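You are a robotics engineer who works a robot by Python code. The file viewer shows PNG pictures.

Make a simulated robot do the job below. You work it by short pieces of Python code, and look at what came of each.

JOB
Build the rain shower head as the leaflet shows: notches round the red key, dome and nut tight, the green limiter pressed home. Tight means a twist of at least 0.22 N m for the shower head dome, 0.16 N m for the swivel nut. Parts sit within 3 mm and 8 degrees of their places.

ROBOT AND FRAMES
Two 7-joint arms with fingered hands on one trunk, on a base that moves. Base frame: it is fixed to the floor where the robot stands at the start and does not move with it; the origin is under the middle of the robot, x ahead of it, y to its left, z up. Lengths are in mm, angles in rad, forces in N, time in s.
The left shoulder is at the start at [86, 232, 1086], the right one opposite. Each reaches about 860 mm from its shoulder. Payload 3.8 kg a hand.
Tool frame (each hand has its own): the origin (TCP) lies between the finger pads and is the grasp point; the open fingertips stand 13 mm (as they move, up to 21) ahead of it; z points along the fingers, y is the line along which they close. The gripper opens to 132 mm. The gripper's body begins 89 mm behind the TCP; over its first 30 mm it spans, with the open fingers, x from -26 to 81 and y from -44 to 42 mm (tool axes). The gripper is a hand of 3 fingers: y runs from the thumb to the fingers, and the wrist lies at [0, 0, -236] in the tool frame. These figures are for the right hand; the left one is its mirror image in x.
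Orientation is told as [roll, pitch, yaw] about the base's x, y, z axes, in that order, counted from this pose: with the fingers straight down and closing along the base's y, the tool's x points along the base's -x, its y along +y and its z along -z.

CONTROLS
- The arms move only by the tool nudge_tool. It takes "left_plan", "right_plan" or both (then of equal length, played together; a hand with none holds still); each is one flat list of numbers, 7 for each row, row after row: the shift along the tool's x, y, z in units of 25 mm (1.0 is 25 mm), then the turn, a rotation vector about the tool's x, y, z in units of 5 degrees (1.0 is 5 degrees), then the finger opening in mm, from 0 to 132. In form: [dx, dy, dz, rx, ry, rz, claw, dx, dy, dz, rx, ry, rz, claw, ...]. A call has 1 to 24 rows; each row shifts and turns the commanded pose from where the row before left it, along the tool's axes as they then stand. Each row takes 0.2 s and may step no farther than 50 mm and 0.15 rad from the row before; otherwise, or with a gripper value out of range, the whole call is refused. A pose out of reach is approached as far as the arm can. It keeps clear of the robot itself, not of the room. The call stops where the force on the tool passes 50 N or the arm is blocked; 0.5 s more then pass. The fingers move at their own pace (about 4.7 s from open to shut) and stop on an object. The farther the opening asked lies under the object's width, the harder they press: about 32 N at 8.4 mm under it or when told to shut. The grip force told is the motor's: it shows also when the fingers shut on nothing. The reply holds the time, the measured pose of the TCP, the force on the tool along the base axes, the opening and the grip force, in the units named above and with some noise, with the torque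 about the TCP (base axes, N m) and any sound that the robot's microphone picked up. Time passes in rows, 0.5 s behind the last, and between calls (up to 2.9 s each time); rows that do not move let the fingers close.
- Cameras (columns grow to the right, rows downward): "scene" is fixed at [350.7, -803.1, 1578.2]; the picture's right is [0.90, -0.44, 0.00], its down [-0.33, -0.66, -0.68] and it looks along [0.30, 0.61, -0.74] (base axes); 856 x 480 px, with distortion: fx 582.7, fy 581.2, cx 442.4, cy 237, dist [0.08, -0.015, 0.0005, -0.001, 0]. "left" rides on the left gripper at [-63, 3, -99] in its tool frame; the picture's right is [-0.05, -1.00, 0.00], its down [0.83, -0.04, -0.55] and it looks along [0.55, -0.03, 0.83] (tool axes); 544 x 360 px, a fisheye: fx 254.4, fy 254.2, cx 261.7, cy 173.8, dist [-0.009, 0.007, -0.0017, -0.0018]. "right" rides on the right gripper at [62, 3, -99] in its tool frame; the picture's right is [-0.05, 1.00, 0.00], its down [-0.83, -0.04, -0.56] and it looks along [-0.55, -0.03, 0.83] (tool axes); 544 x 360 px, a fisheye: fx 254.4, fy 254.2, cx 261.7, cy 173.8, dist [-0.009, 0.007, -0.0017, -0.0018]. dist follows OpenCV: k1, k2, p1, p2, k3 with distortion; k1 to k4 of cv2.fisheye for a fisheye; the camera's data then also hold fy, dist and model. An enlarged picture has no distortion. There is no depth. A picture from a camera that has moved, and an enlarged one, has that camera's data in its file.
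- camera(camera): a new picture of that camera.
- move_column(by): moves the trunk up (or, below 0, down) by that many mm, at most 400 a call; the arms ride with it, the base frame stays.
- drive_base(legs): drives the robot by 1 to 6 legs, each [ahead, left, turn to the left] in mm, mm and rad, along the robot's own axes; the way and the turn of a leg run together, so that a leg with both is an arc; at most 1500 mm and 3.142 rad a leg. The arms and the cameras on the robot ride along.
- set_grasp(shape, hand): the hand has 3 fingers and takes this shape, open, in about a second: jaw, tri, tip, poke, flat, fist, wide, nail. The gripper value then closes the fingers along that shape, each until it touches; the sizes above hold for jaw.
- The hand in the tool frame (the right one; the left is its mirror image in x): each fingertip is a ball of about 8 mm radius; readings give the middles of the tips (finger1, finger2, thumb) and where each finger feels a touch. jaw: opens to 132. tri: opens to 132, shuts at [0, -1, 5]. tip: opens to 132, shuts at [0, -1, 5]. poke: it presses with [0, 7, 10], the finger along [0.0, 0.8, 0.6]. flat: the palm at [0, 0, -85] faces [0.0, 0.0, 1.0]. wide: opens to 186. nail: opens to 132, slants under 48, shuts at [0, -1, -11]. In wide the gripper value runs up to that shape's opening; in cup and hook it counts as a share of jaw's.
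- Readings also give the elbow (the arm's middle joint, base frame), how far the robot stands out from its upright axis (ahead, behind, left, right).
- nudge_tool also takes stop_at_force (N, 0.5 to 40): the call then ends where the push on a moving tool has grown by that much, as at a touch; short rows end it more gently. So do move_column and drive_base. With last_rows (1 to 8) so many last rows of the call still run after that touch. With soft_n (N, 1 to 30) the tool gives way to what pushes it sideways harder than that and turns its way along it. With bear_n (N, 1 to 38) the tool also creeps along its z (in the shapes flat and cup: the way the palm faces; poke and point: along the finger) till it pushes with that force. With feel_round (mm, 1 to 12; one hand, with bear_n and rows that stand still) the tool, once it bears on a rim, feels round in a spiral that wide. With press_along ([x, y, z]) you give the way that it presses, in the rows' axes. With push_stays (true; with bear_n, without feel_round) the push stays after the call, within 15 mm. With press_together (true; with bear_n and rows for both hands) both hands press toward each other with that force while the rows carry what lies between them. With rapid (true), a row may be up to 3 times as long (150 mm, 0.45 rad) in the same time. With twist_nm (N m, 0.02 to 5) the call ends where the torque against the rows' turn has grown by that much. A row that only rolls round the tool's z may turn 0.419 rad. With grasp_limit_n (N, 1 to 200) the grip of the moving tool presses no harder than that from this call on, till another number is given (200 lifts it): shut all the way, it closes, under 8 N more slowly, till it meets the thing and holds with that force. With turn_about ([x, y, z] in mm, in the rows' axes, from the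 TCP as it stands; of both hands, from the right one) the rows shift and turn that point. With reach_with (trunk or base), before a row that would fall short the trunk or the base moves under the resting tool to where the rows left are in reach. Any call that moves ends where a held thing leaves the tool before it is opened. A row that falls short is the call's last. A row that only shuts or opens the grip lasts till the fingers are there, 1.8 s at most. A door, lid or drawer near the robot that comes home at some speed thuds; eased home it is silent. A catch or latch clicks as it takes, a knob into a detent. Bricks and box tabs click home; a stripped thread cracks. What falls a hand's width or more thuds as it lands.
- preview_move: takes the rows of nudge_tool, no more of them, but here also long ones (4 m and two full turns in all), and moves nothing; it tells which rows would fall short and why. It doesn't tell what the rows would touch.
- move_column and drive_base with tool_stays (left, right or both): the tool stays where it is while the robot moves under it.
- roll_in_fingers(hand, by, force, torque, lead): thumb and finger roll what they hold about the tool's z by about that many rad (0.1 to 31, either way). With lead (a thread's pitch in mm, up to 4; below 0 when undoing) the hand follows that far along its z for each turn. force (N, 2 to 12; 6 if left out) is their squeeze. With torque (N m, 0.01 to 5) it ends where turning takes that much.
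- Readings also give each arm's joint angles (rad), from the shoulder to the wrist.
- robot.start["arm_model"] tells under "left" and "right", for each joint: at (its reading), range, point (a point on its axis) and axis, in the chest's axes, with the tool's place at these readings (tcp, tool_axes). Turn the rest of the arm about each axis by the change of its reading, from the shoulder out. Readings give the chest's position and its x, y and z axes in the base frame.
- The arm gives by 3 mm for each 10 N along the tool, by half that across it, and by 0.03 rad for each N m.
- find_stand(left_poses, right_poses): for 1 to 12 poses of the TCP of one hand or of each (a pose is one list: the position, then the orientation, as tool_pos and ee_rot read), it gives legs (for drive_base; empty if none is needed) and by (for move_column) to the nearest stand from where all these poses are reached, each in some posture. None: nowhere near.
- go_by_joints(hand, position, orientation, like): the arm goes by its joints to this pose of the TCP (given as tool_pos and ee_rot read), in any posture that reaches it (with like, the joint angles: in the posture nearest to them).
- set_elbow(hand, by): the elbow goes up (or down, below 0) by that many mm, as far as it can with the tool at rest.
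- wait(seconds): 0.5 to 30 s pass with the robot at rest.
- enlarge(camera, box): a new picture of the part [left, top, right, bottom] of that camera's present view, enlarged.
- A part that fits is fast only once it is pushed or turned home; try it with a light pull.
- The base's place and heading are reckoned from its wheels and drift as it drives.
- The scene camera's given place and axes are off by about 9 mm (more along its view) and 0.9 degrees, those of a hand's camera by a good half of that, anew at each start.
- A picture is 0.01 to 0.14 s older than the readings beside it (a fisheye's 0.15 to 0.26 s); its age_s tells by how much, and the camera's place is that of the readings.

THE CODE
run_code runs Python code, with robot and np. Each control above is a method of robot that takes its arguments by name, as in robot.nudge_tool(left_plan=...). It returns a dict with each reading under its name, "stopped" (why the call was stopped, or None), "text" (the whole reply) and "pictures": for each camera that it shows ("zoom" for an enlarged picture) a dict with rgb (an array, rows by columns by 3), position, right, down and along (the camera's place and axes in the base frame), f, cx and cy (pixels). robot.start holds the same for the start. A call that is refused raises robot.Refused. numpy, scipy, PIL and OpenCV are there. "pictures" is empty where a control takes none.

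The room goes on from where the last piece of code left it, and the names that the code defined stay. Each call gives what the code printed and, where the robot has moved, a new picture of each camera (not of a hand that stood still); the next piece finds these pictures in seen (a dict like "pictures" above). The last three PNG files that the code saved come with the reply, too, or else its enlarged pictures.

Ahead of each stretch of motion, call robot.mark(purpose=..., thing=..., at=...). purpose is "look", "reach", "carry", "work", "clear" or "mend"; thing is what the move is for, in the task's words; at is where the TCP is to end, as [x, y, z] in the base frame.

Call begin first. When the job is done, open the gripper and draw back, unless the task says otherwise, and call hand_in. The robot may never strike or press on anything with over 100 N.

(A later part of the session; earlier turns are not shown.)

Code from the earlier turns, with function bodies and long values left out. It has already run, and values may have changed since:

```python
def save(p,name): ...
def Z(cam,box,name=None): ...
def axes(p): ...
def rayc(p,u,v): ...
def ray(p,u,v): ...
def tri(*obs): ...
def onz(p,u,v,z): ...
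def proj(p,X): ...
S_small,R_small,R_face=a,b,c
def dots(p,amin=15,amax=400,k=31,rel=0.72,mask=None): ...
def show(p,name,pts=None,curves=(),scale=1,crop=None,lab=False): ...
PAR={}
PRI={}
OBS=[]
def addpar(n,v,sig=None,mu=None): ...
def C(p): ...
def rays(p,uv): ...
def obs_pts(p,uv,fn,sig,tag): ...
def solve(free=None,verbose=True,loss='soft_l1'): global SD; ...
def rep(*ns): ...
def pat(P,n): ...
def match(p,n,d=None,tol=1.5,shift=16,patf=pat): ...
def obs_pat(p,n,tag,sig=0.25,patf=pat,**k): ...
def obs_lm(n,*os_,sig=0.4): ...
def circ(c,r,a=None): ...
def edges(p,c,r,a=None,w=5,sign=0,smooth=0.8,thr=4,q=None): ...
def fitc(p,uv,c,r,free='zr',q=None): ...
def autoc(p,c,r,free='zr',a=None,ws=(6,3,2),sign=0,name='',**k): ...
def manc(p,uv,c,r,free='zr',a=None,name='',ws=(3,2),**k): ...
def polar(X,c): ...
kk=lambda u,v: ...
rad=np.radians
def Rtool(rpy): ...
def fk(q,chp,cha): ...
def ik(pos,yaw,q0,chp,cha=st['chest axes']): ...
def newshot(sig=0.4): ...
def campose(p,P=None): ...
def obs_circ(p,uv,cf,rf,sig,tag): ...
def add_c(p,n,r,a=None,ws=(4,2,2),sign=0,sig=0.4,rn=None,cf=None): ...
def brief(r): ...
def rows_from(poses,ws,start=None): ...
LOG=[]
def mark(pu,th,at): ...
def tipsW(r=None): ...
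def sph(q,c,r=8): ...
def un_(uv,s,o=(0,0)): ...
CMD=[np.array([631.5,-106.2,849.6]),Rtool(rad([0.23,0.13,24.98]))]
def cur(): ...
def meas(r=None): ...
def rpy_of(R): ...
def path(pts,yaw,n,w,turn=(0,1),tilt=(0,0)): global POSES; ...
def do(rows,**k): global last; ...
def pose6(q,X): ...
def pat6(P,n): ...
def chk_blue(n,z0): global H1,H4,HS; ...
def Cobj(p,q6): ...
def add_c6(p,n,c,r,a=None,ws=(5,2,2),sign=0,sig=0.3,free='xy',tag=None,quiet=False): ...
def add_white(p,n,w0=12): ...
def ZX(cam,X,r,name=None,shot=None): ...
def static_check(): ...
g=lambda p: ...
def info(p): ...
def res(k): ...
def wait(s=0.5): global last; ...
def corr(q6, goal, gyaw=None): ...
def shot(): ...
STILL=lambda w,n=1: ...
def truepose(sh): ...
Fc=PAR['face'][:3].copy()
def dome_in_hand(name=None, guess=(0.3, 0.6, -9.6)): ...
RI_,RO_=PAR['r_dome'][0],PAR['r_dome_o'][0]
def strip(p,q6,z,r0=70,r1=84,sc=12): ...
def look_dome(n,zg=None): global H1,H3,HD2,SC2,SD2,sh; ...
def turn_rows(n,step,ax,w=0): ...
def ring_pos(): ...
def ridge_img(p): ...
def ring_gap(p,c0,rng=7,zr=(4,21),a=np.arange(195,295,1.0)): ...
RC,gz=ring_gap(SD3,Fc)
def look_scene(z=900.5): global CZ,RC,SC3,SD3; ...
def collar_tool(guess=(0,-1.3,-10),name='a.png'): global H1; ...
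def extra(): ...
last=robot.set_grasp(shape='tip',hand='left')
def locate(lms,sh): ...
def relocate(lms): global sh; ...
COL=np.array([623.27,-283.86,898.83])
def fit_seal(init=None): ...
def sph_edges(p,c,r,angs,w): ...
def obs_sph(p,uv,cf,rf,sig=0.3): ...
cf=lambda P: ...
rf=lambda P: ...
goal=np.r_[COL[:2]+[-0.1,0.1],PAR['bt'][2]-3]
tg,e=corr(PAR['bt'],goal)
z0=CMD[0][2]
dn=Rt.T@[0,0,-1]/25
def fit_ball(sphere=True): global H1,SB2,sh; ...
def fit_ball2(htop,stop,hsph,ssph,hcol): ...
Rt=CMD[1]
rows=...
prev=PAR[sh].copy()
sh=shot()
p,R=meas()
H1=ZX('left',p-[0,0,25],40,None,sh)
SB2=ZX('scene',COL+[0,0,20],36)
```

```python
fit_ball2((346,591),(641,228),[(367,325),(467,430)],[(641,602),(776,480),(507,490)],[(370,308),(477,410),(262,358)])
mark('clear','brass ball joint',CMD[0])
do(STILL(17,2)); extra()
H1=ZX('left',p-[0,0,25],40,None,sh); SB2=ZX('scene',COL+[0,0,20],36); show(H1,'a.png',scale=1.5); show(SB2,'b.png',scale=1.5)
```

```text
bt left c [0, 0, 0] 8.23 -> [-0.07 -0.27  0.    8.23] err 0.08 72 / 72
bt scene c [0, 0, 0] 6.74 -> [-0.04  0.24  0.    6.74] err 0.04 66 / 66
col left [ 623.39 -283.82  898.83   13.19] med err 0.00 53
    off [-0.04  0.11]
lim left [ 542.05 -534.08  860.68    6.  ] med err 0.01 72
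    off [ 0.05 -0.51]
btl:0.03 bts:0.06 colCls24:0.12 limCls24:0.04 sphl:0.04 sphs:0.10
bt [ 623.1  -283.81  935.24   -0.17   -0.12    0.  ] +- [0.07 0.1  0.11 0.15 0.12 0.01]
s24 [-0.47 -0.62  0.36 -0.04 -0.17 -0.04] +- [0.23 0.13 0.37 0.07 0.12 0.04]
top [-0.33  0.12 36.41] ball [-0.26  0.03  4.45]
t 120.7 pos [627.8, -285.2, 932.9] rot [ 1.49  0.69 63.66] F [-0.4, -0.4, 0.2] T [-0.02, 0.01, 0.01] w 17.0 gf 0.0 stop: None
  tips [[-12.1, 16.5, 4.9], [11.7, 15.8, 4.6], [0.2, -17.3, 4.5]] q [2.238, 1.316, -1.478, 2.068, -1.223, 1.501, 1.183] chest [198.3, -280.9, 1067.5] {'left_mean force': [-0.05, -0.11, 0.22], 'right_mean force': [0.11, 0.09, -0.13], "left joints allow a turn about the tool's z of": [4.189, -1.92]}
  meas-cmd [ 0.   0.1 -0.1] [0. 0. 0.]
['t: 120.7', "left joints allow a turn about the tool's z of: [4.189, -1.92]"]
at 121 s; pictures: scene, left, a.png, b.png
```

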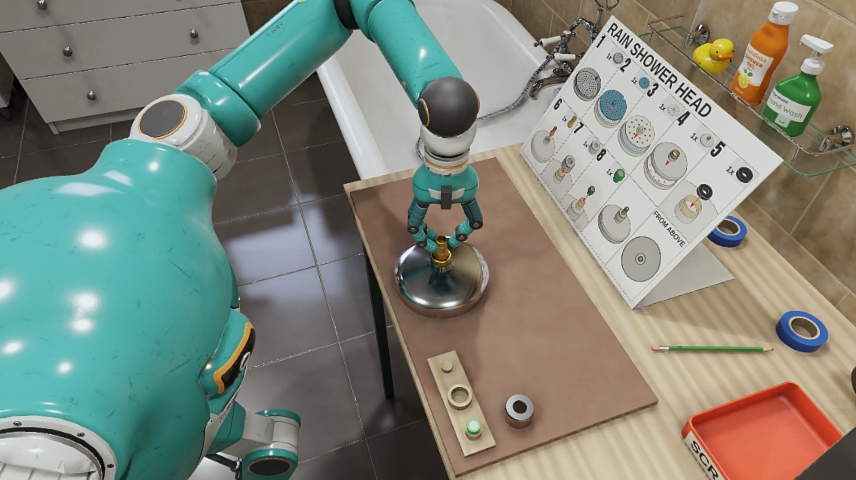

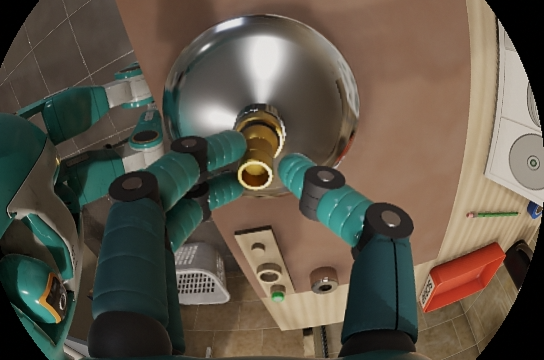

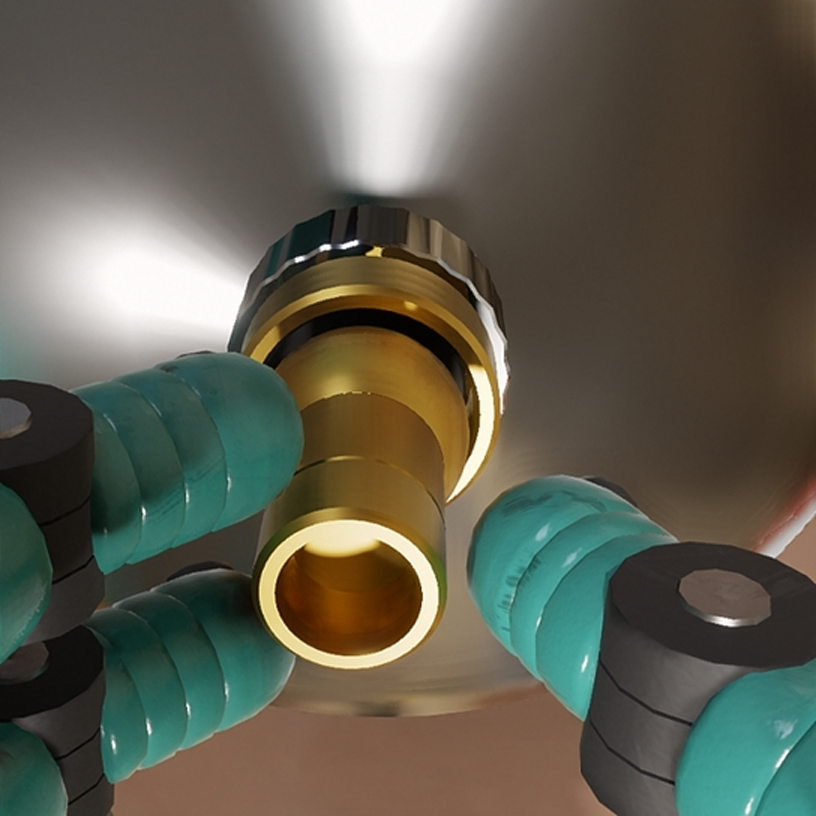

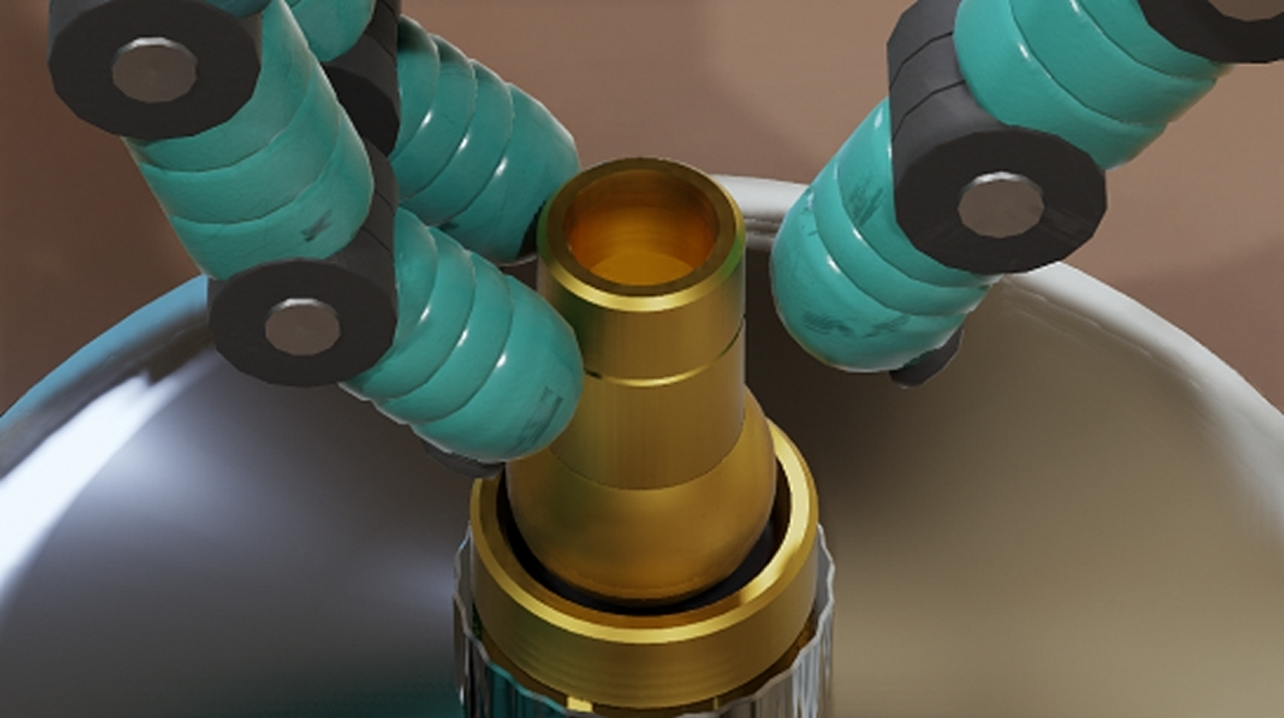

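```python
BT=PAR['bt'][:3].copy(); N0=PAR['nut'].copy(); yn=125
tg=N0-Rtool([0,0,rad(yn)])@[-0.3,0,0]+[2.0,0.8,19]
mark('reach','swivel nut',tg)
do(path([CMD[0]+[0,0,24],CMD[0]+[0,-2,42],tg+[2,60,75],tg+[0,0,18],tg],yn,17,50,turn=(0.25,0.95))+STILL(50,2))
print(np.array([p for p,R in POSES])[:8])
PAR[sh][:]=[-1,0,-0.3,0,0,0]
p,R=relocate([('nut',{})]); print('nut in tool',R.T@(N0-p))
H1=ZX('left',p-[0,0,20],50,'a.png',sh); SN=ZX('scene',N0+[-20,0,10],60,'b.png'); SB3=ZX('scene',COL+[0,0,20],36,'c.png'); autoc(SB3,BT,6.74,'xy',ws=(3,2),name='ball top'); print(BT)
```

```text
len 321 maxstep 29.6 mm 0.110 rad
t 124.5 pos [610.5, -538.0, 874.2] rot [ -0.11  -0.29 124.9 ] F [0.0, -0.1, 0.3] T [-0.02, 0.02, -0.03] w 49.9 gf 0.1 stop: None
  tips [[-12.0, 32.8, 5.3], [11.4, 32.9, 5.1], [0.4, -33.6, 4.1]] q [2.297, 0.497, -1.632, 1.302, -1.227, 1.384, 2.265] chest [198.3, -280.9, 1067.7] {'left_mean force': [-0.67, -0.36, 0.1], 'right_mean force': [-0.49, -0.06, 0.36], "left joints allow a turn about the tool's z of": [5.236, -1.222]}
  meas-cmd [-1.61 -0.89 -1.46] [ 0.3   0.07 -0.1 ]
[[ 627.8  -285.3   935.73]
 [ 627.8  -285.36  943.83]
 [ 627.8  -285.69  957.01]
 [ 627.28 -293.94  969.35]
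 [ 625.74 -315.73  969.5 ]
 [ 623.94 -340.75  967.58]
 [ 621.97 -368.11  964.58]
 [ 619.91 -396.87  960.79]]
nut left [ 611.47 -537.33  856.66    9.61] med err 0.06 72
    off [1.53 0.33]
nutCls25:0.07
s25 [-2.14 -0.55 -0.82 -0.    0.07 -0.03] +- [0.45 0.48 0.76 0.17 0.17 0.17]
true [ 608.2  -538.57  873.33] [ -0.06  -0.32 124.87] true-cmd [-3.91 -1.47 -2.33]
nut left [ 609.95 -537.66  856.66    9.56] med err 0.05 72
    off [ 0.01 -0.  ]
nutCls25:0.07
s25 [-2.14 -0.55 -0.82 -0.    0.07 -0.03] +- [0.45 0.48 0.76 0.17 0.17 0.17]
true [ 608.2  -538.57  873.33] [ -0.06  -0.32 124.87] true-cmd [-3.91 -1.47 -2.33]
nut in tool [ 0.34 -1.93 16.67]
ball top [ 623.12 -283.91  935.24    6.74] med err 0.00 72
[ 623.1  -283.81  935.24]
at 125 s; pictures: scene, left, a.png, b.png, c.png
```

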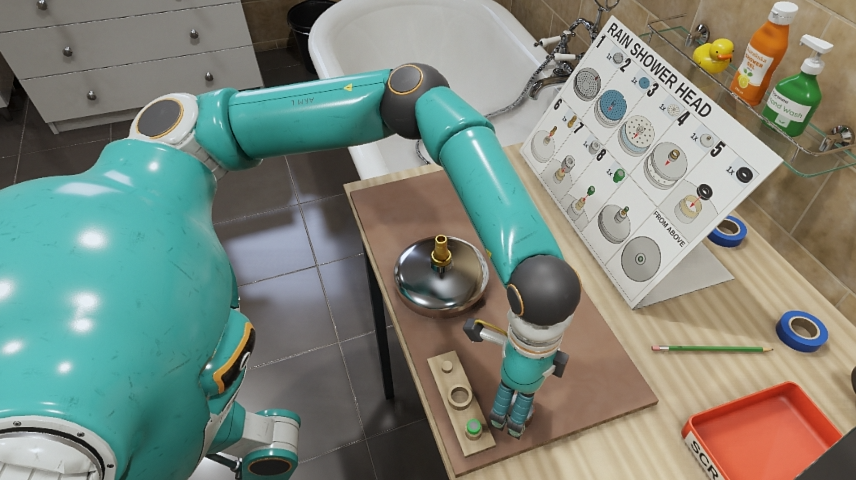

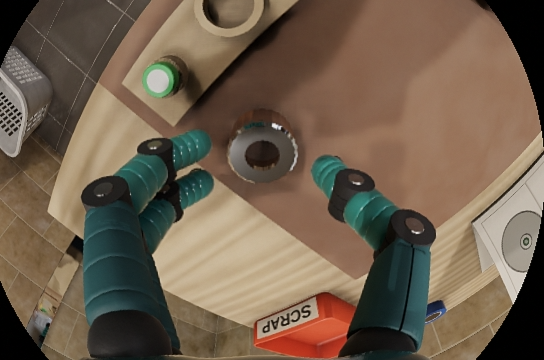

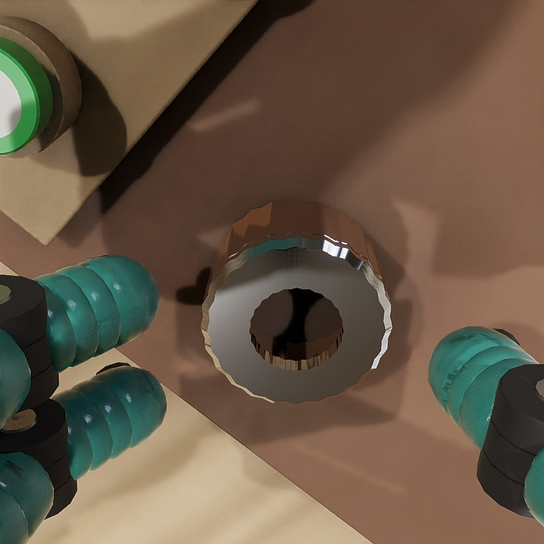

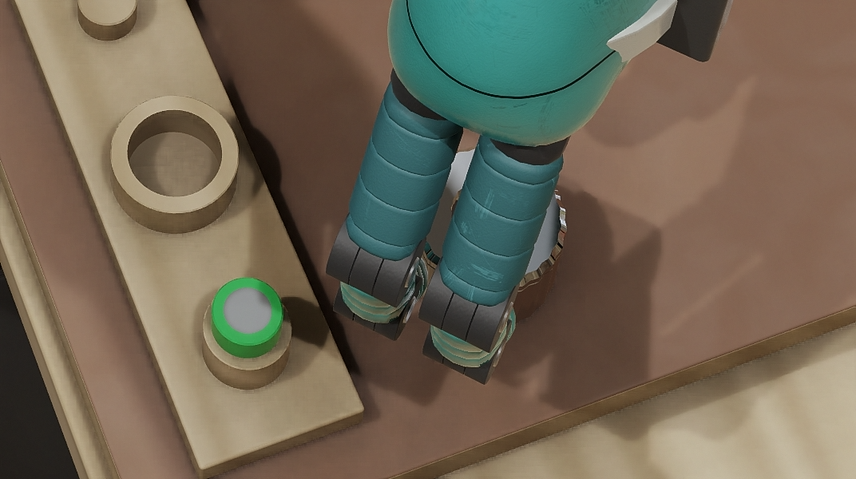

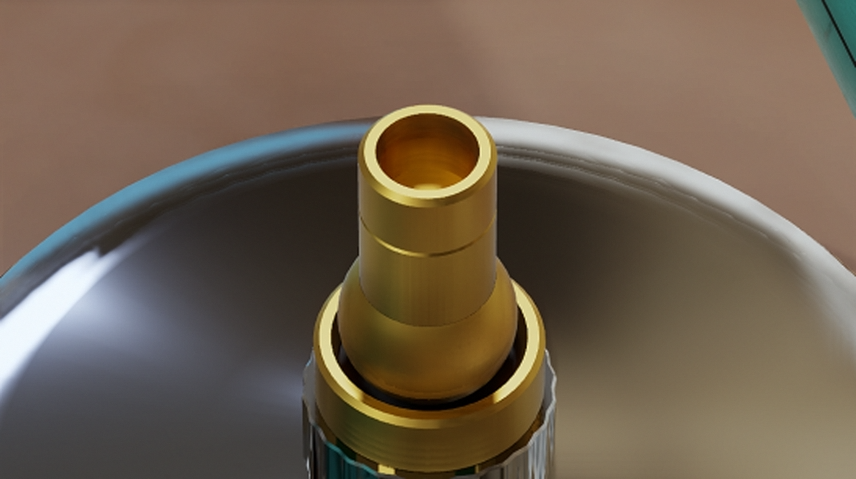

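```python
want=np.array([-0.3,0.0,-6.0]); d=(N0-R@want)-p-[0.3,0.3,0.3]; print(d); tg=CMD[0]+d
mark('reach','swivel nut',tg)
do(path([tg+[0,0,12],tg],None,5,[50,50,49,47,46])+STILL(0,2),grasp_limit_n=24)
p,R=meas(); H1=ZX('left',p-[0,0,5],45,'a.png')
```

```text
[  1.6    0.4  -22.98]
len 23 maxstep 7.1 mm 0.000 rad
t 127.0 pos [612.2, -536.2, 851.8] rot [ -0.06  -0.34 124.85] F [-0.4, 0.1, 0.7] T [-0.03, -0.03, 0.01] w 32.4 gf 24.2 stop: None
  tips [[-12.3, 22.3, 4.5], [12.6, 25.0, 5.0], [-0.3, -23.5, 3.2]] q [2.264, 0.489, -1.649, 1.306, -1.253, 1.349, 2.267] chest [198.3, -280.9, 1067.7] {'left_mean force': [-0.03, 0.06, 0.26], 'left_touch': [[-8.9, 19.4, 5.7], [8.8, 19.5, 5.2], [-0.2, -17.8, 3.5]], 'right_mean force': [0.27, -0.26, -0.03], "left joints allow a turn about the tool's z of": [5.236, -1.222]}
  meas-cmd [-1.51  0.51 -0.88] [ 0.31  0.15 -0.15]
at 127 s; pictures: scene, left, a.png
```

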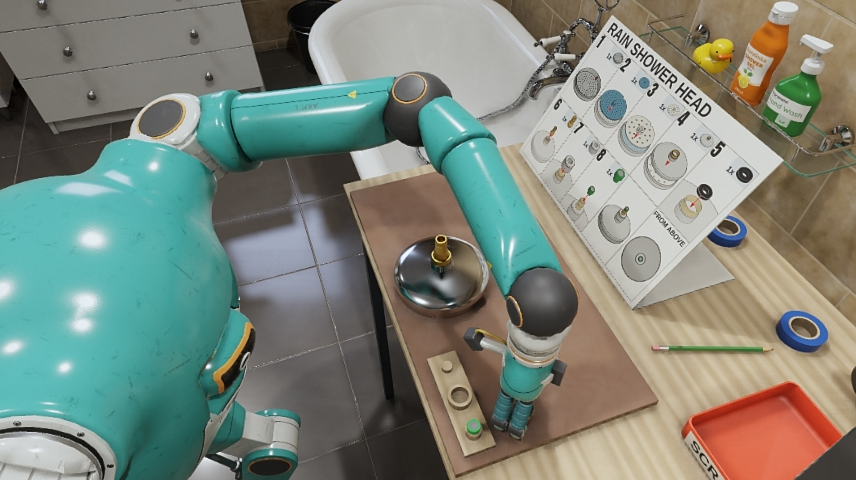

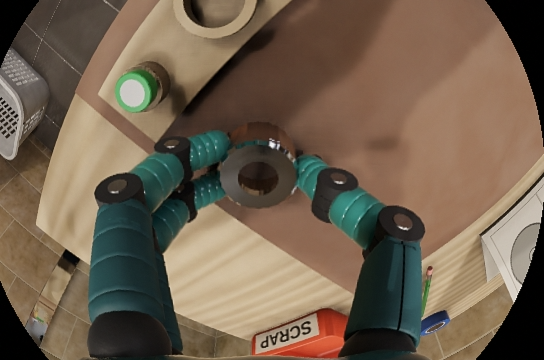

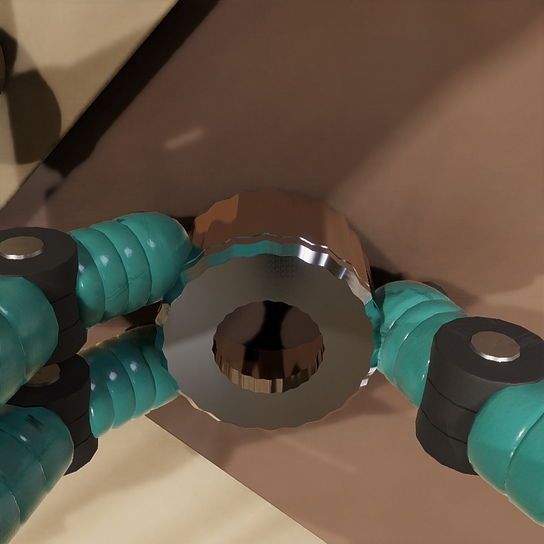

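```python
yn=95; tg=BT-Rtool([0,0,rad(yn)])@[-0.3,0.5,0]+[2.2,0.5,26.5]
mark('carry','swivel nut',tg)
do(path([CMD[0]+[0,0,40],CMD[0]+[3,60,115],tg+[0,-30,22],tg],yn,16,0,turn=(0.2,0.9))+STILL(0,2))
sh=shot(); p,R=meas(); H1=ZX('left',p-[0,0,20],45,None,sh); SN=ZX('scene',BT+[0,0,0],45)
addpar('nt',[*(p+R@[-0.3,0.5,-6.5]),0,0,0],[50,50,50,.05,.05,1e-4]); RN=PAR['r_nut'][0]
def ov():
    for q_,nm in ((H1,'a.png'),(SN,'b.png')): show(q_,nm,curves=[proj(Cobj(q_,PAR['nt']),circ([0,0,z],r,np.arange(0,360,12))) for z,r in ((0,RN),(-24,19.3))]+[proj(C(q_),circ(COL,RI_,np.arange(0,360,10))),proj(C(q_),circ(BT,8.23,np.arange(0,360,20)))],scale=1.5)
ov()
```

```text
len 323 maxstep 31.5 mm 0.057 rad
t 130.7 pos [622.6, -283.6, 961.0] rot [ 0.    0.06 95.17] F [-0.2, -0.8, -0.7] T [0.02, 0.01, 0.02] w 32.4 gf 23.9 stop: None
  tips [[-12.3, 22.3, 4.5], [12.6, 25.0, 5.0], [-0.3, -23.5, 3.2]] q [2.347, 1.328, -1.524, 2.072, -1.176, 1.517, 1.733] chest [198.3, -280.9, 1068.1] {'left_mean force': [-0.2, -0.04, -0.52], 'left_touch': [[-9.9, 18.8, 5.2], [9.1, 18.4, 5.2], [0.1, -18.1, 3.3]], 'right_mean force': [-0.41, 0.02, 0.26], "left joints allow a turn about the tool's z of": [4.712, -1.222]}
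  meas-cmd [-3.23 -0.04 -0.74] [-0.06 -0.01  0.17]
at 131 s; pictures: scene, left, a.png, b.png
```

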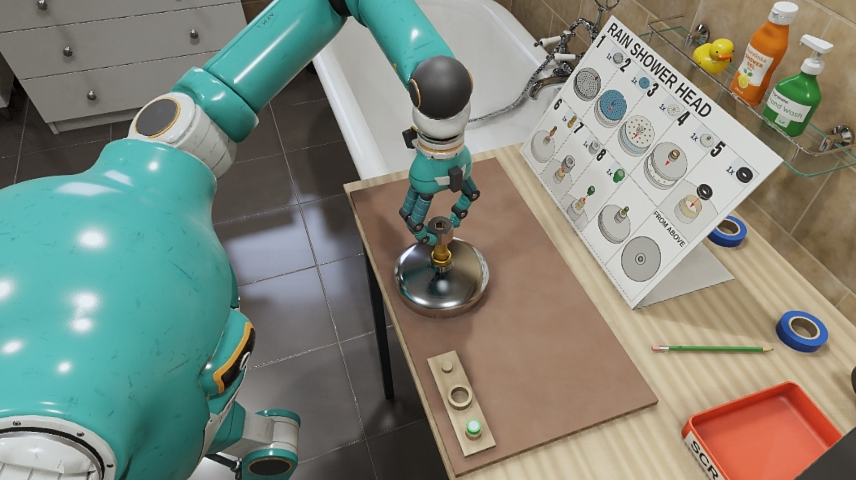

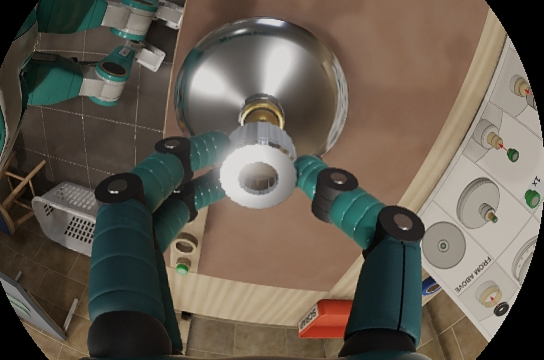

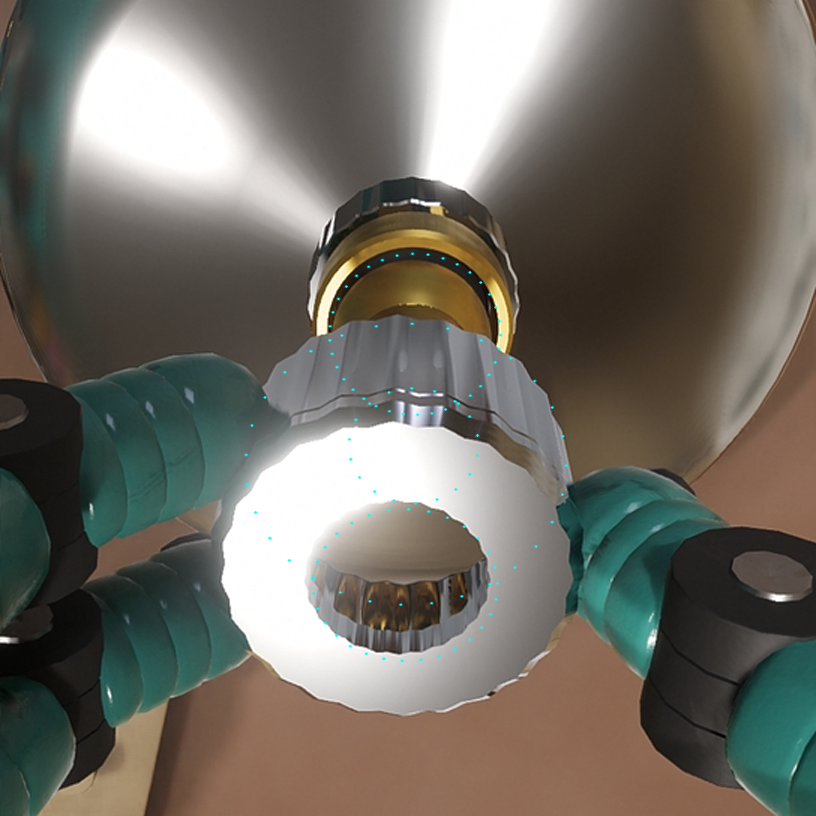

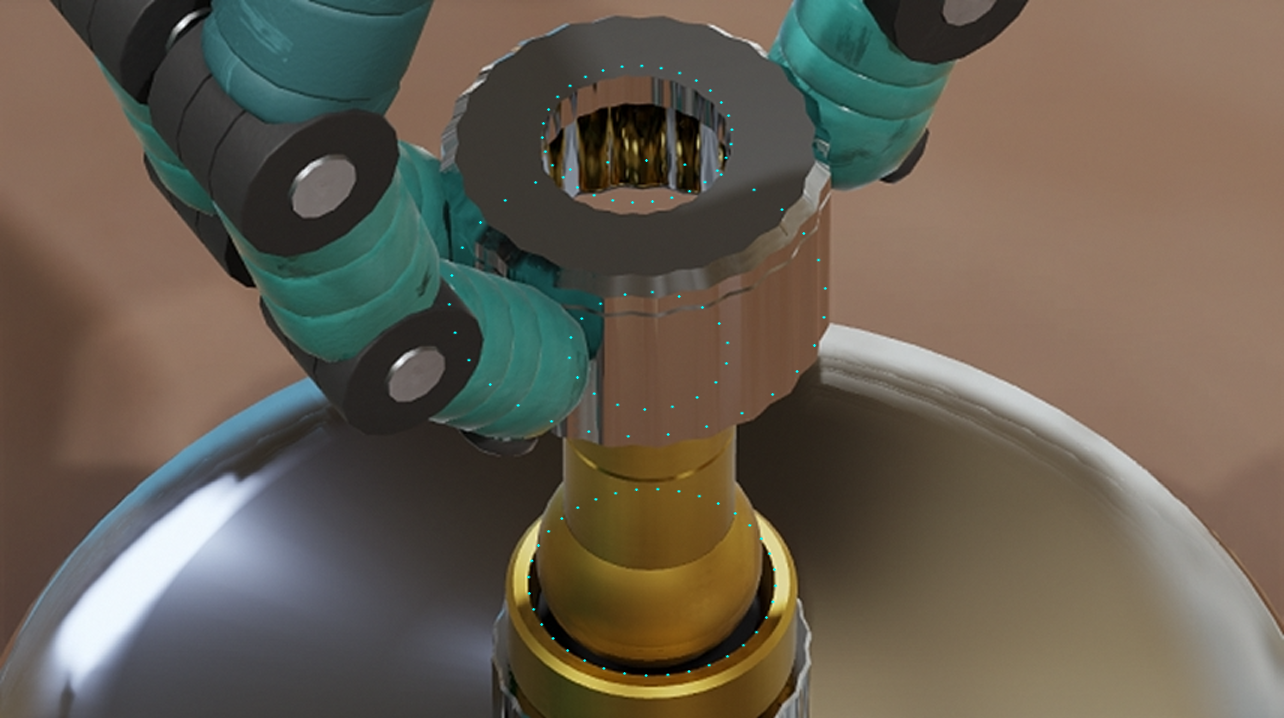

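```python
nn_,_=autoc(S_small,N0,RN,'xy',name='ref hole'); no,_=autoc(S_small,nn_[:3],17.9,'r',sign=-1,ws=(3,2),name='ref top out'); NO=no[3]
nb,_=autoc(S_small,nn_[:3]-[0,0,24],19.5,'z',a=np.arange(190,270,2),ws=(4,2),name='ref bottom'); NB=nb[2]-nn_[2]; print(NB)
def fit_nut(htop=None,stop=None,col=True,yaw=95,bottom=True):
    OBS.clear(); HL=ZX('left',PAR['lim'],22,None,sh)
    if htop:
        obs_pts(H1,un_(htop,1.5),lambda P:P['nt'][:3],0.1,'t'); obs_pts(SN,un_(stop,1.5),lambda P:P['nt'][:3],0.1,'t')
        if col: add_c(H1,'col',0,a=np.arange(yaw-75,yaw+75,3),sign=1,ws=(4,2))
        solve(['nt',sh],verbose=False)
    for ws in ((6,3,2),(3,2)):
        OBS.clear(); qt=ws[0]>3
        add_c6(H1,'nt',[0,0,0],RN,ws=ws,quiet=qt,a=np.arange(0,360,3)); add_c6(SN,'nt',[0,0,0],RN,ws=ws,quiet=qt,a=np.arange(0,360,3))
        add_c6(H1,'nt',[0,0,0],NO,ws=ws,quiet=qt,a=np.r_[yaw-40:yaw+40:2,yaw+140:yaw+220:2]); add_c6(SN,'nt',[0,0,0],NO,ws=ws,quiet=qt,a=np.r_[30:100:2,200:330:2])
        if bottom:
            add_c6(H1,'nt',[0,0,NB],19.5,ws=ws,quiet=qt,a=np.arange(yaw-70,yaw+50,2)); add_c6(SN,'nt',[0,0,NB],19.5,ws=ws,quiet=qt,a=np.arange(225,315,2))
        if col: add_c(H1,'col',0,a=np.arange(yaw-75,yaw+75,3),sign=1,ws=(3,2))
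        add_c(HL,'lim',0,ws=(ws[0]+3,3,2),a=np.arange(150,380,4))
        solve(['nt',sh],verbose=False)
    res(len(OBS)); rep('nt',sh); print('top - stem top',PAR['nt'][:3]-BT,'bottom - collar',pose6(PAR['nt'],np.array([[0,0,-24.]]))[0]-COL); ov()
BT[:2]=[623.12,-283.9]
fit_nut((398,579),(636,144))
```

```text
ref hole [ 609.93 -537.65  856.66    9.54] med err 0.07 72
ref top out [ 609.93 -537.65  856.66   18.09] med err 0.07 72
ref bottom [ 609.93 -537.65  832.66   19.5 ] med err 0.14 35
-23.993638702060707
col left [ 622.96 -282.95  898.83   13.1 ] med err 0.01 50
    off [-0.47  0.98]
col left [ 623.42 -283.9   898.83   13.12] med err 0.00 50
    off [-0.01  0.03]
lim left [ 542.29 -533.94  860.68    5.98] med err 0.00 58
    off [ 0.29 -0.36]
nt left c [0, 0, 0] 9.53582697804424 -> [ 0.   -0.02  0.    9.54] err 0.08 120 / 120
nt scene c [0, 0, 0] 9.53582697804424 -> [ 0.02 -0.08  0.    9.54] err 0.07 118 / 120
nt left c [0, 0, 0] 18.088240028398268 -> [-0.   -0.    0.   18.09] err 0.14 72 / 80
nt scene c [0, 0, 0] 18.088240028398268 -> [-0.08 -0.    0.   18.09] err 0.13 87 / 93
nt left c [0, 0, np.float64(-23.993638702060707)] 19.5 -> [  0.    -0.   -23.99  19.5 ] err 0.14 59 / 60
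nt scene c [0, 0, np.float64(-23.993638702060707)] 19.5 -> [  0.2    0.13 -23.99  19.5 ] err 0.15 45 / 45
col left [ 623.4  -283.82  898.83   13.12] med err 0.01 50
    off [-0.03  0.11]
lim left [ 541.99 -533.59  860.68    5.98] med err 0.01 58
    off [-0.   -0.02]
ntl:0.09 nts:0.12 ntl:0.13 nts:0.14 ntl:0.14 nts:0.20 colCls26:0.06 limCls26:0.03
nt [ 621.56 -283.9   966.73   -0.14   -0.64   -0.  ] +- [0.06 0.1  0.12 0.09 0.15 0.01]
s26 [ 0.24 -0.69  0.04 -0.05 -0.1  -0.08] +- [0.16 0.16 0.24 0.05 0.09 0.04]
top - stem top [-1.56  0.   31.49] bottom - collar [-1.61 -0.02 43.9 ]
at 131 s; pictures: a.png, b.png
```

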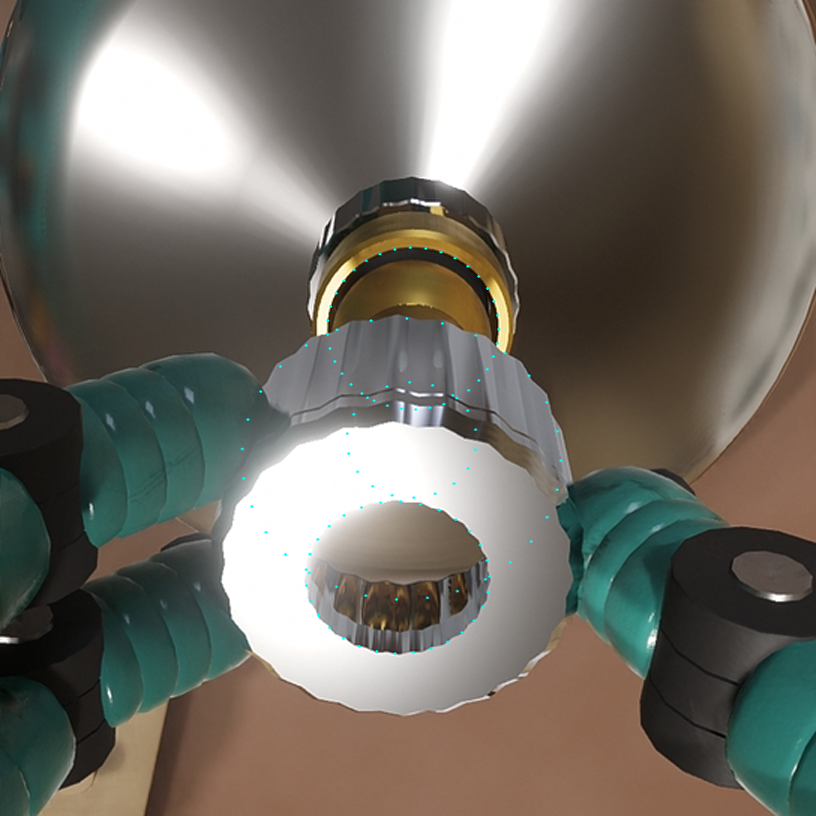

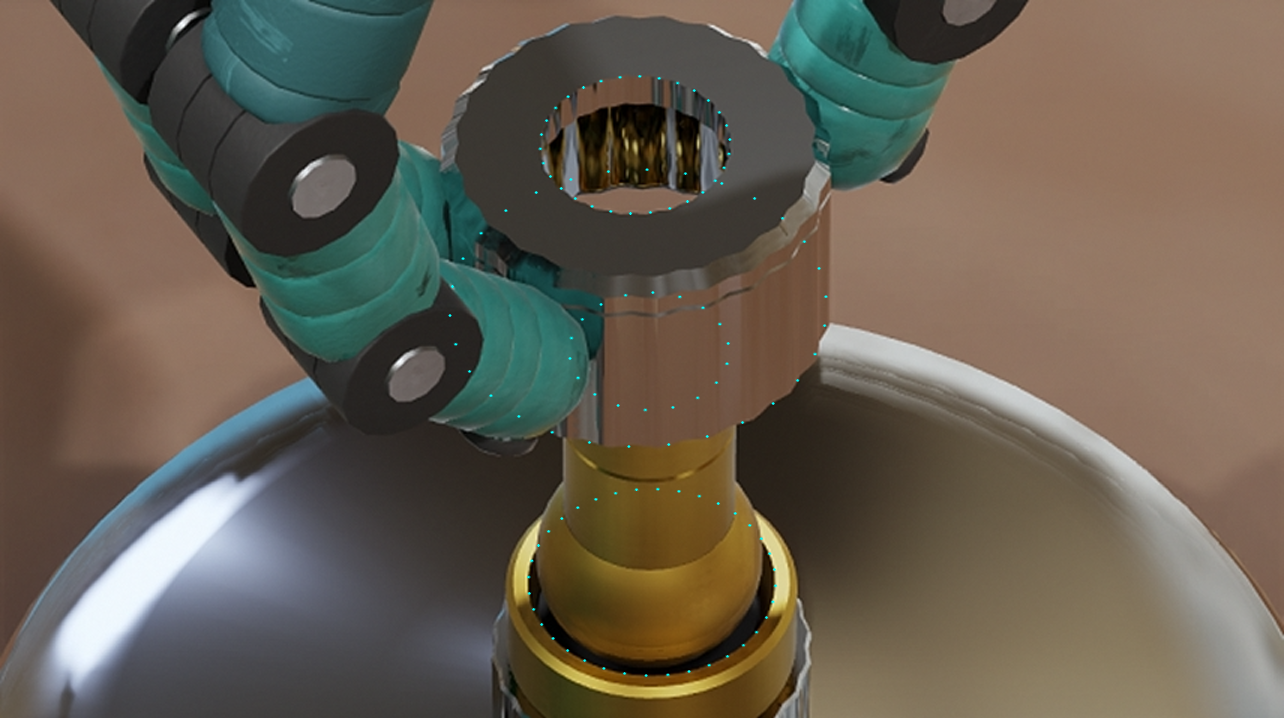

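```python
goal=np.r_[BT[:2]+[0.05,0],PAR['nt'][2]]; tg,e=corr(PAR['nt'],goal); print(tg-CMD[0],e)
mark('carry','swivel nut',tg-[0,0,48])
p0,R0_=cur(); e0=np.degrees(rpy_of(R0_))
zs=np.cumsum([1.5,3.5,5,5,4.5,3.5,2.5,1.5,1.3,1.3,2,3,3,2.5,1.8,1.2,1,1,1,1,1,1,1,1]); fr=np.r_[0.4,0.8,[1]*22]
poses=[(p0+(tg-p0)*f+[0.25*(z>36),0,-z],Rtool(rad(e0+(e-e0)*f))) for z,f in zip(zs,fr)]
z_before=last['left_tool_pos'][2]
do(rows_from(poses,[0]*24),stop_at_force=2.5); extra()
prev=PAR[sh].copy(); sh=shot(); PAR[sh][:]=prev; p,R=meas(); PAR['nt'][:]=[*goal[:2],goal[2]+p[2]-z_before,0,0,0]
H1=ZX('left',p-[0,0,10],45,None,sh); SN=ZX('scene',PAR['nt'][:3]-[0,0,8],40); ov()
```

```text
[ 1.56  0.01 -0.05] [ 0.62 -0.19 95.  ]
t 135.6 pos [626.9, -283.9, 914.3] rot [ 0.4  -0.29 95.11] F [-0.6, -0.2, 0.0] T [-0.02, -0.01, -0.01] w 32.4 gf 24.2 stop: stopped in row 22 (left hand): the force on the tool changed by as much as was asked; the commanded pose now lies on the row's line, as far along as the tool got
  tips [[-12.3, 22.3, 4.5], [12.6, 25.0, 5.0], [0.1, -23.5, 2.9]] q [2.253, 1.316, -1.557, 2.103, -1.267, 1.436, 1.749] chest [198.2, -280.9, 1068.1] {'left_touch': [[-8.9, 19.1, 5.0], [9.0, 19.0, 5.0], [0.4, -17.6, 2.7]], "left joints allow a turn about the tool's z of": [4.712, -1.222], 'stopped in row 22 (left hand)': "the force on the tool changed by as much as was asked; the commanded pose now lies on the row's line, as far along as the tool got"}
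  meas-cmd [-0.73 -0.35  3.71] [ 0.11 -0.21  0.11]
['t: 135.6', "left joints allow a turn about the tool's z of: [4.712, -1.222]", "stopped in row 22 (left hand): the force on the tool changed by as much as was asked; the commanded pose now lies on the row's line, as far along as the tool got"]
at 136 s; pictures: scene, left, a.png, b.png
```

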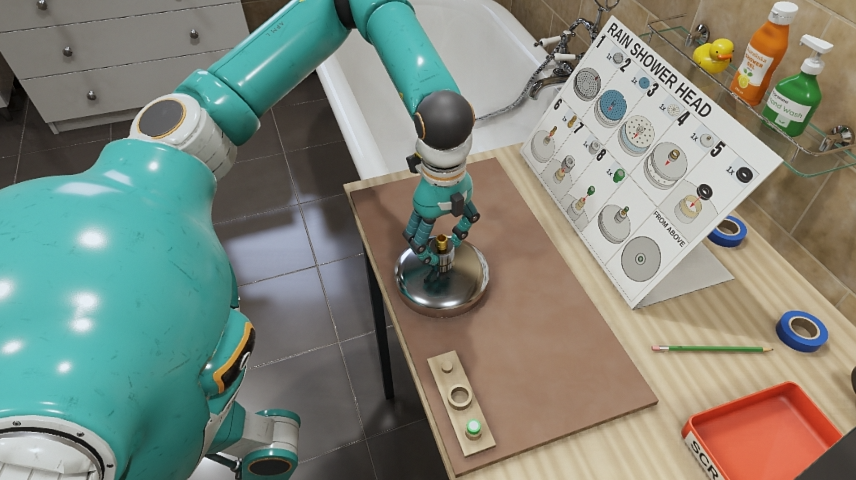

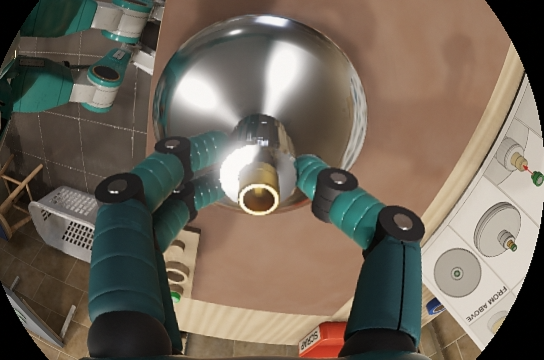

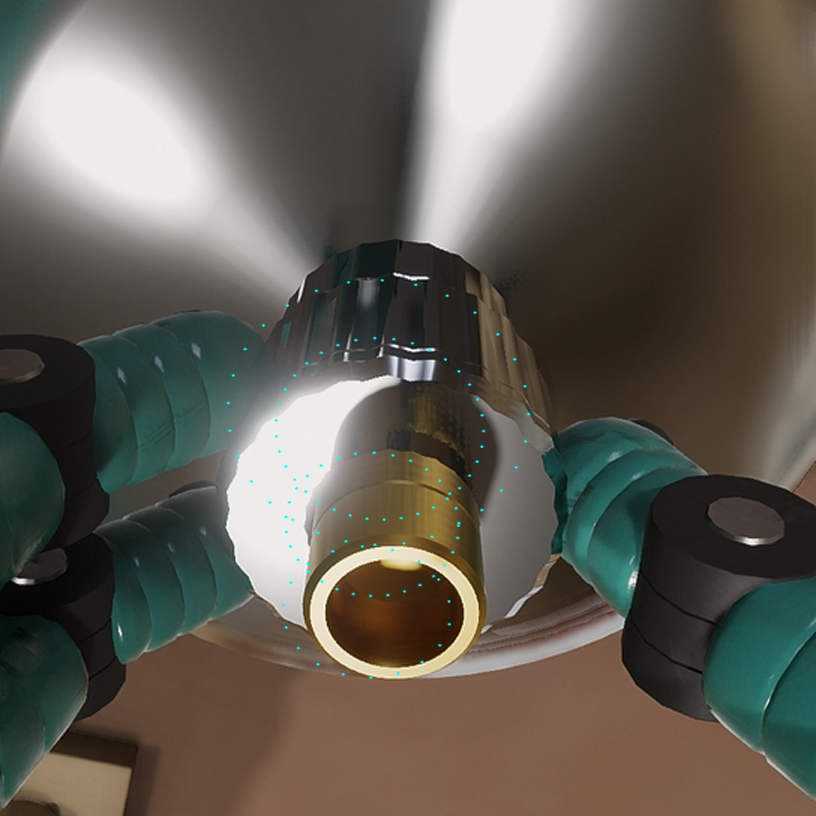

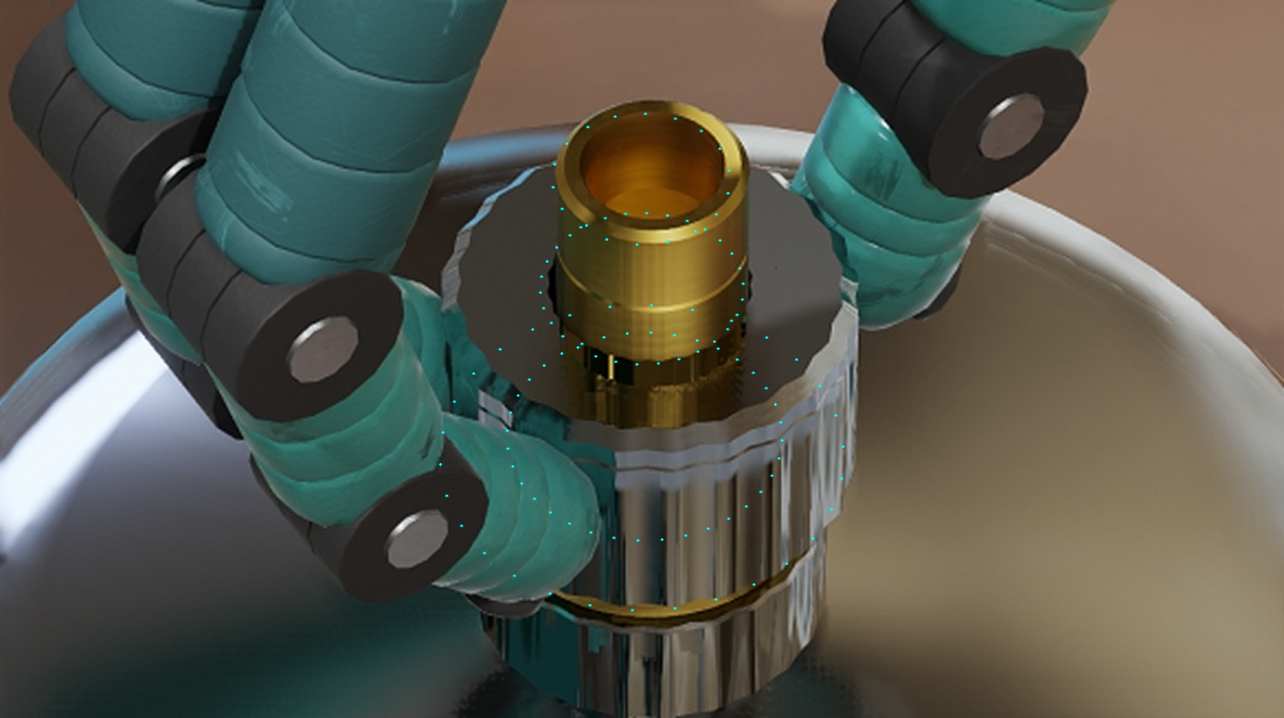

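```python
_l=last; last=LOG[-2]; p_,R_=truepose('s26'); last=_l
nc=R_.T@(np.array([621.56,-283.9,966.73])-p_); print('nut top in tool',nc)
TA=[float(nc[0]+0.8),float(nc[1]+0.9),float(nc[2])]
NZ=920.0
def look_nut():
    global RC,SN,NZ
    SD3=ZX('scene',np.r_[RC,Fc[2]+15],90); RC,gz=ring_gap(SD3,RC); SN=ZX('scene',np.r_[RC,NZ-8],36); show(SN,'a.png',scale=1.3)
    try:
        y,_=autoc(SN,[*(RC+[0.1,0]),NZ],NO,'z',a=np.arange(225,270,1.5),ws=(9,3,2),name='nut top'); NZ=y[2]
        show(SN,'a.png',curves=[proj(C(SN),circ(y[:3],NO,np.arange(0,360,10))),proj(C(SN),circ([*y[:2],935.24],6.74,np.arange(0,360,20)))],scale=1.3)
    except Exception as ex: print('no fit')
look_nut()
mark('work','swivel nut',CMD[0]-[0,0,1.5])
ax=meas()[1].T@[0,0,-1]
rows=[*(CMD[1].T@[-0.4,0,0]/25),0,0,0,0]+STILL(0)+turn_rows(2,0.08,ax)+turn_rows(20,0.147,ax)
do(rows,bear_n=6,twist_nm=0.13,turn_about=TA); extra()
look_nut()
```

```text
nut top in tool [-0.59  1.31 -5.62]
ring [ 624.32 -283.26] off [5.26 3.34] score 12.0 skirt line z 13.20 (2.8)
nut top [ 624.42 -283.26  919.4    18.09] med err 0.09 30
t 140.8 pos [623.6, -283.9, 913.3] rot [  0.63  -0.23 -82.33] F [-0.6, 0.8, 5.0] T [0.02, -0.04, 0.04] w 32.6 gf 24.3 stop: None
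  tips [[-12.3, 22.3, 4.5], [12.6, 23.4, 5.2], [0.1, -23.5, 2.9]] q [1.986, 1.29, -1.218, 2.129, -1.358, 1.588, -1.281] chest [197.9, -280.7, 1068.1] {'left_touch': [[-8.8, 18.9, 5.8], [9.3, 19.6, 4.3], [0.0, -17.6, 2.4]], "left joints allow a turn about the tool's z of": [1.745, -4.363]}
  meas-cmd [-2.9  0.  -1. ] [ 0.09 -0.22  0.17]
['t: 140.8', "left joints allow a turn about the tool's z of: [1.745, -4.363]"]
ring [ 624.32 -283.42] off [5.26 3.18] score 11.4 skirt line z 13.05 (3.6)
nut top [ 624.42 -283.42  918.61   18.09] med err 0.09 30
at 141 s; pictures: scene, left, a.png
```

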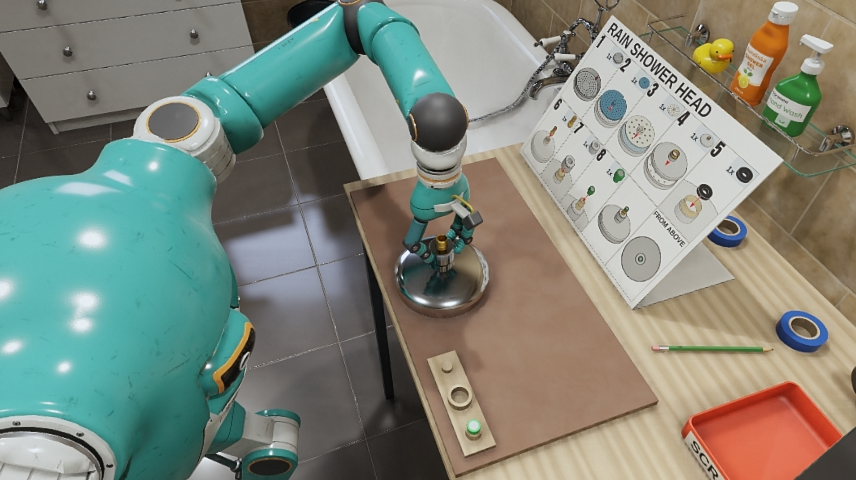

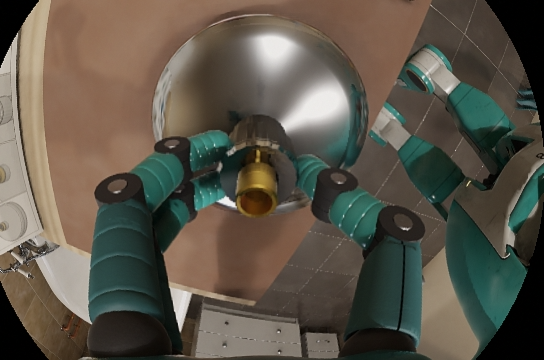

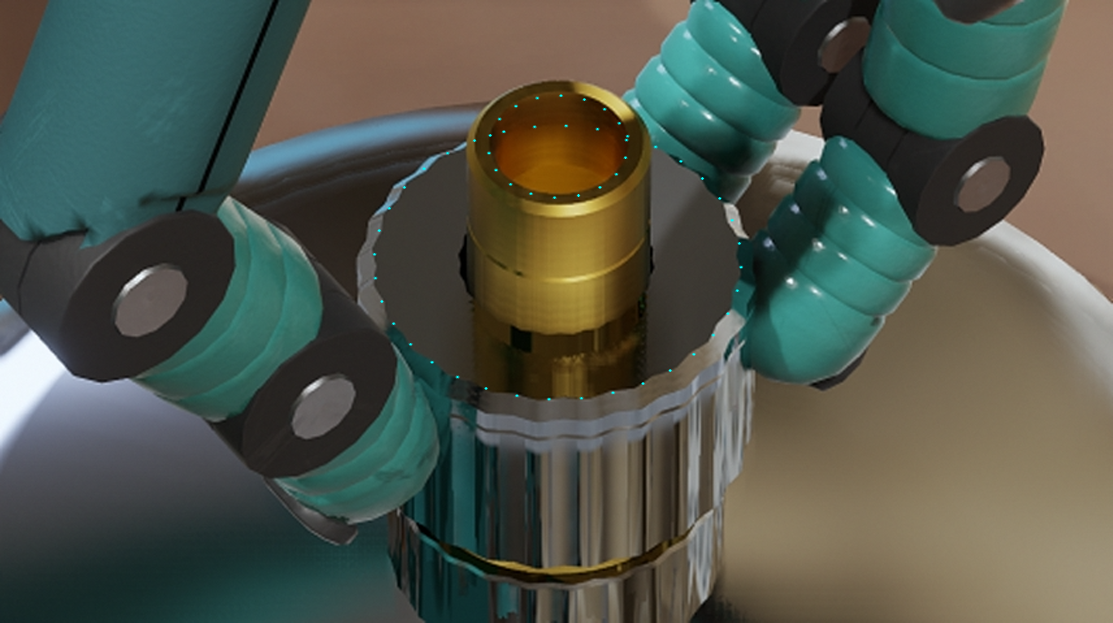

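```python
ax=meas()[1].T@[0,0,-1]
do(turn_rows(15,0.105,ax),bear_n=6,twist_nm=0.11,turn_about=TA); extra()
look_nut()
```

```text
t 144.2 pos [624.2, -283.5, 911.8] rot [   0.69   -0.4  -172.46] F [0.4, 2.5, 5.6] T [0.01, -0.01, 0.03] w 32.8 gf 24.3 stop: None
  tips [[-12.3, 22.3, 4.5], [12.6, 23.4, 5.2], [0.1, -23.5, 2.9]] q [1.866, 1.269, -1.068, 2.117, -1.377, 1.662, -2.859] chest [197.8, -280.6, 1068.1] {'left_touch': [[-8.3, 19.1, 5.4], [8.9, 18.1, 5.0], [0.1, -18.3, 3.3]], "left joints allow a turn about the tool's z of": [0.175, -5.934]}
  meas-cmd [ 0.6  0.4 -1.5] [-0.08  0.16  0.11]
['t: 144.2', "left joints allow a turn about the tool's z of: [0.175, -5.934]"]
ring [ 624.24 -283.42] off [5.18 3.18] score 11.5 skirt line z 13.05 (3.2)
nut top [ 624.34 -283.42  918.26   18.09] med err 0.15 29
at 144 s; pictures: scene, left, a.png
```

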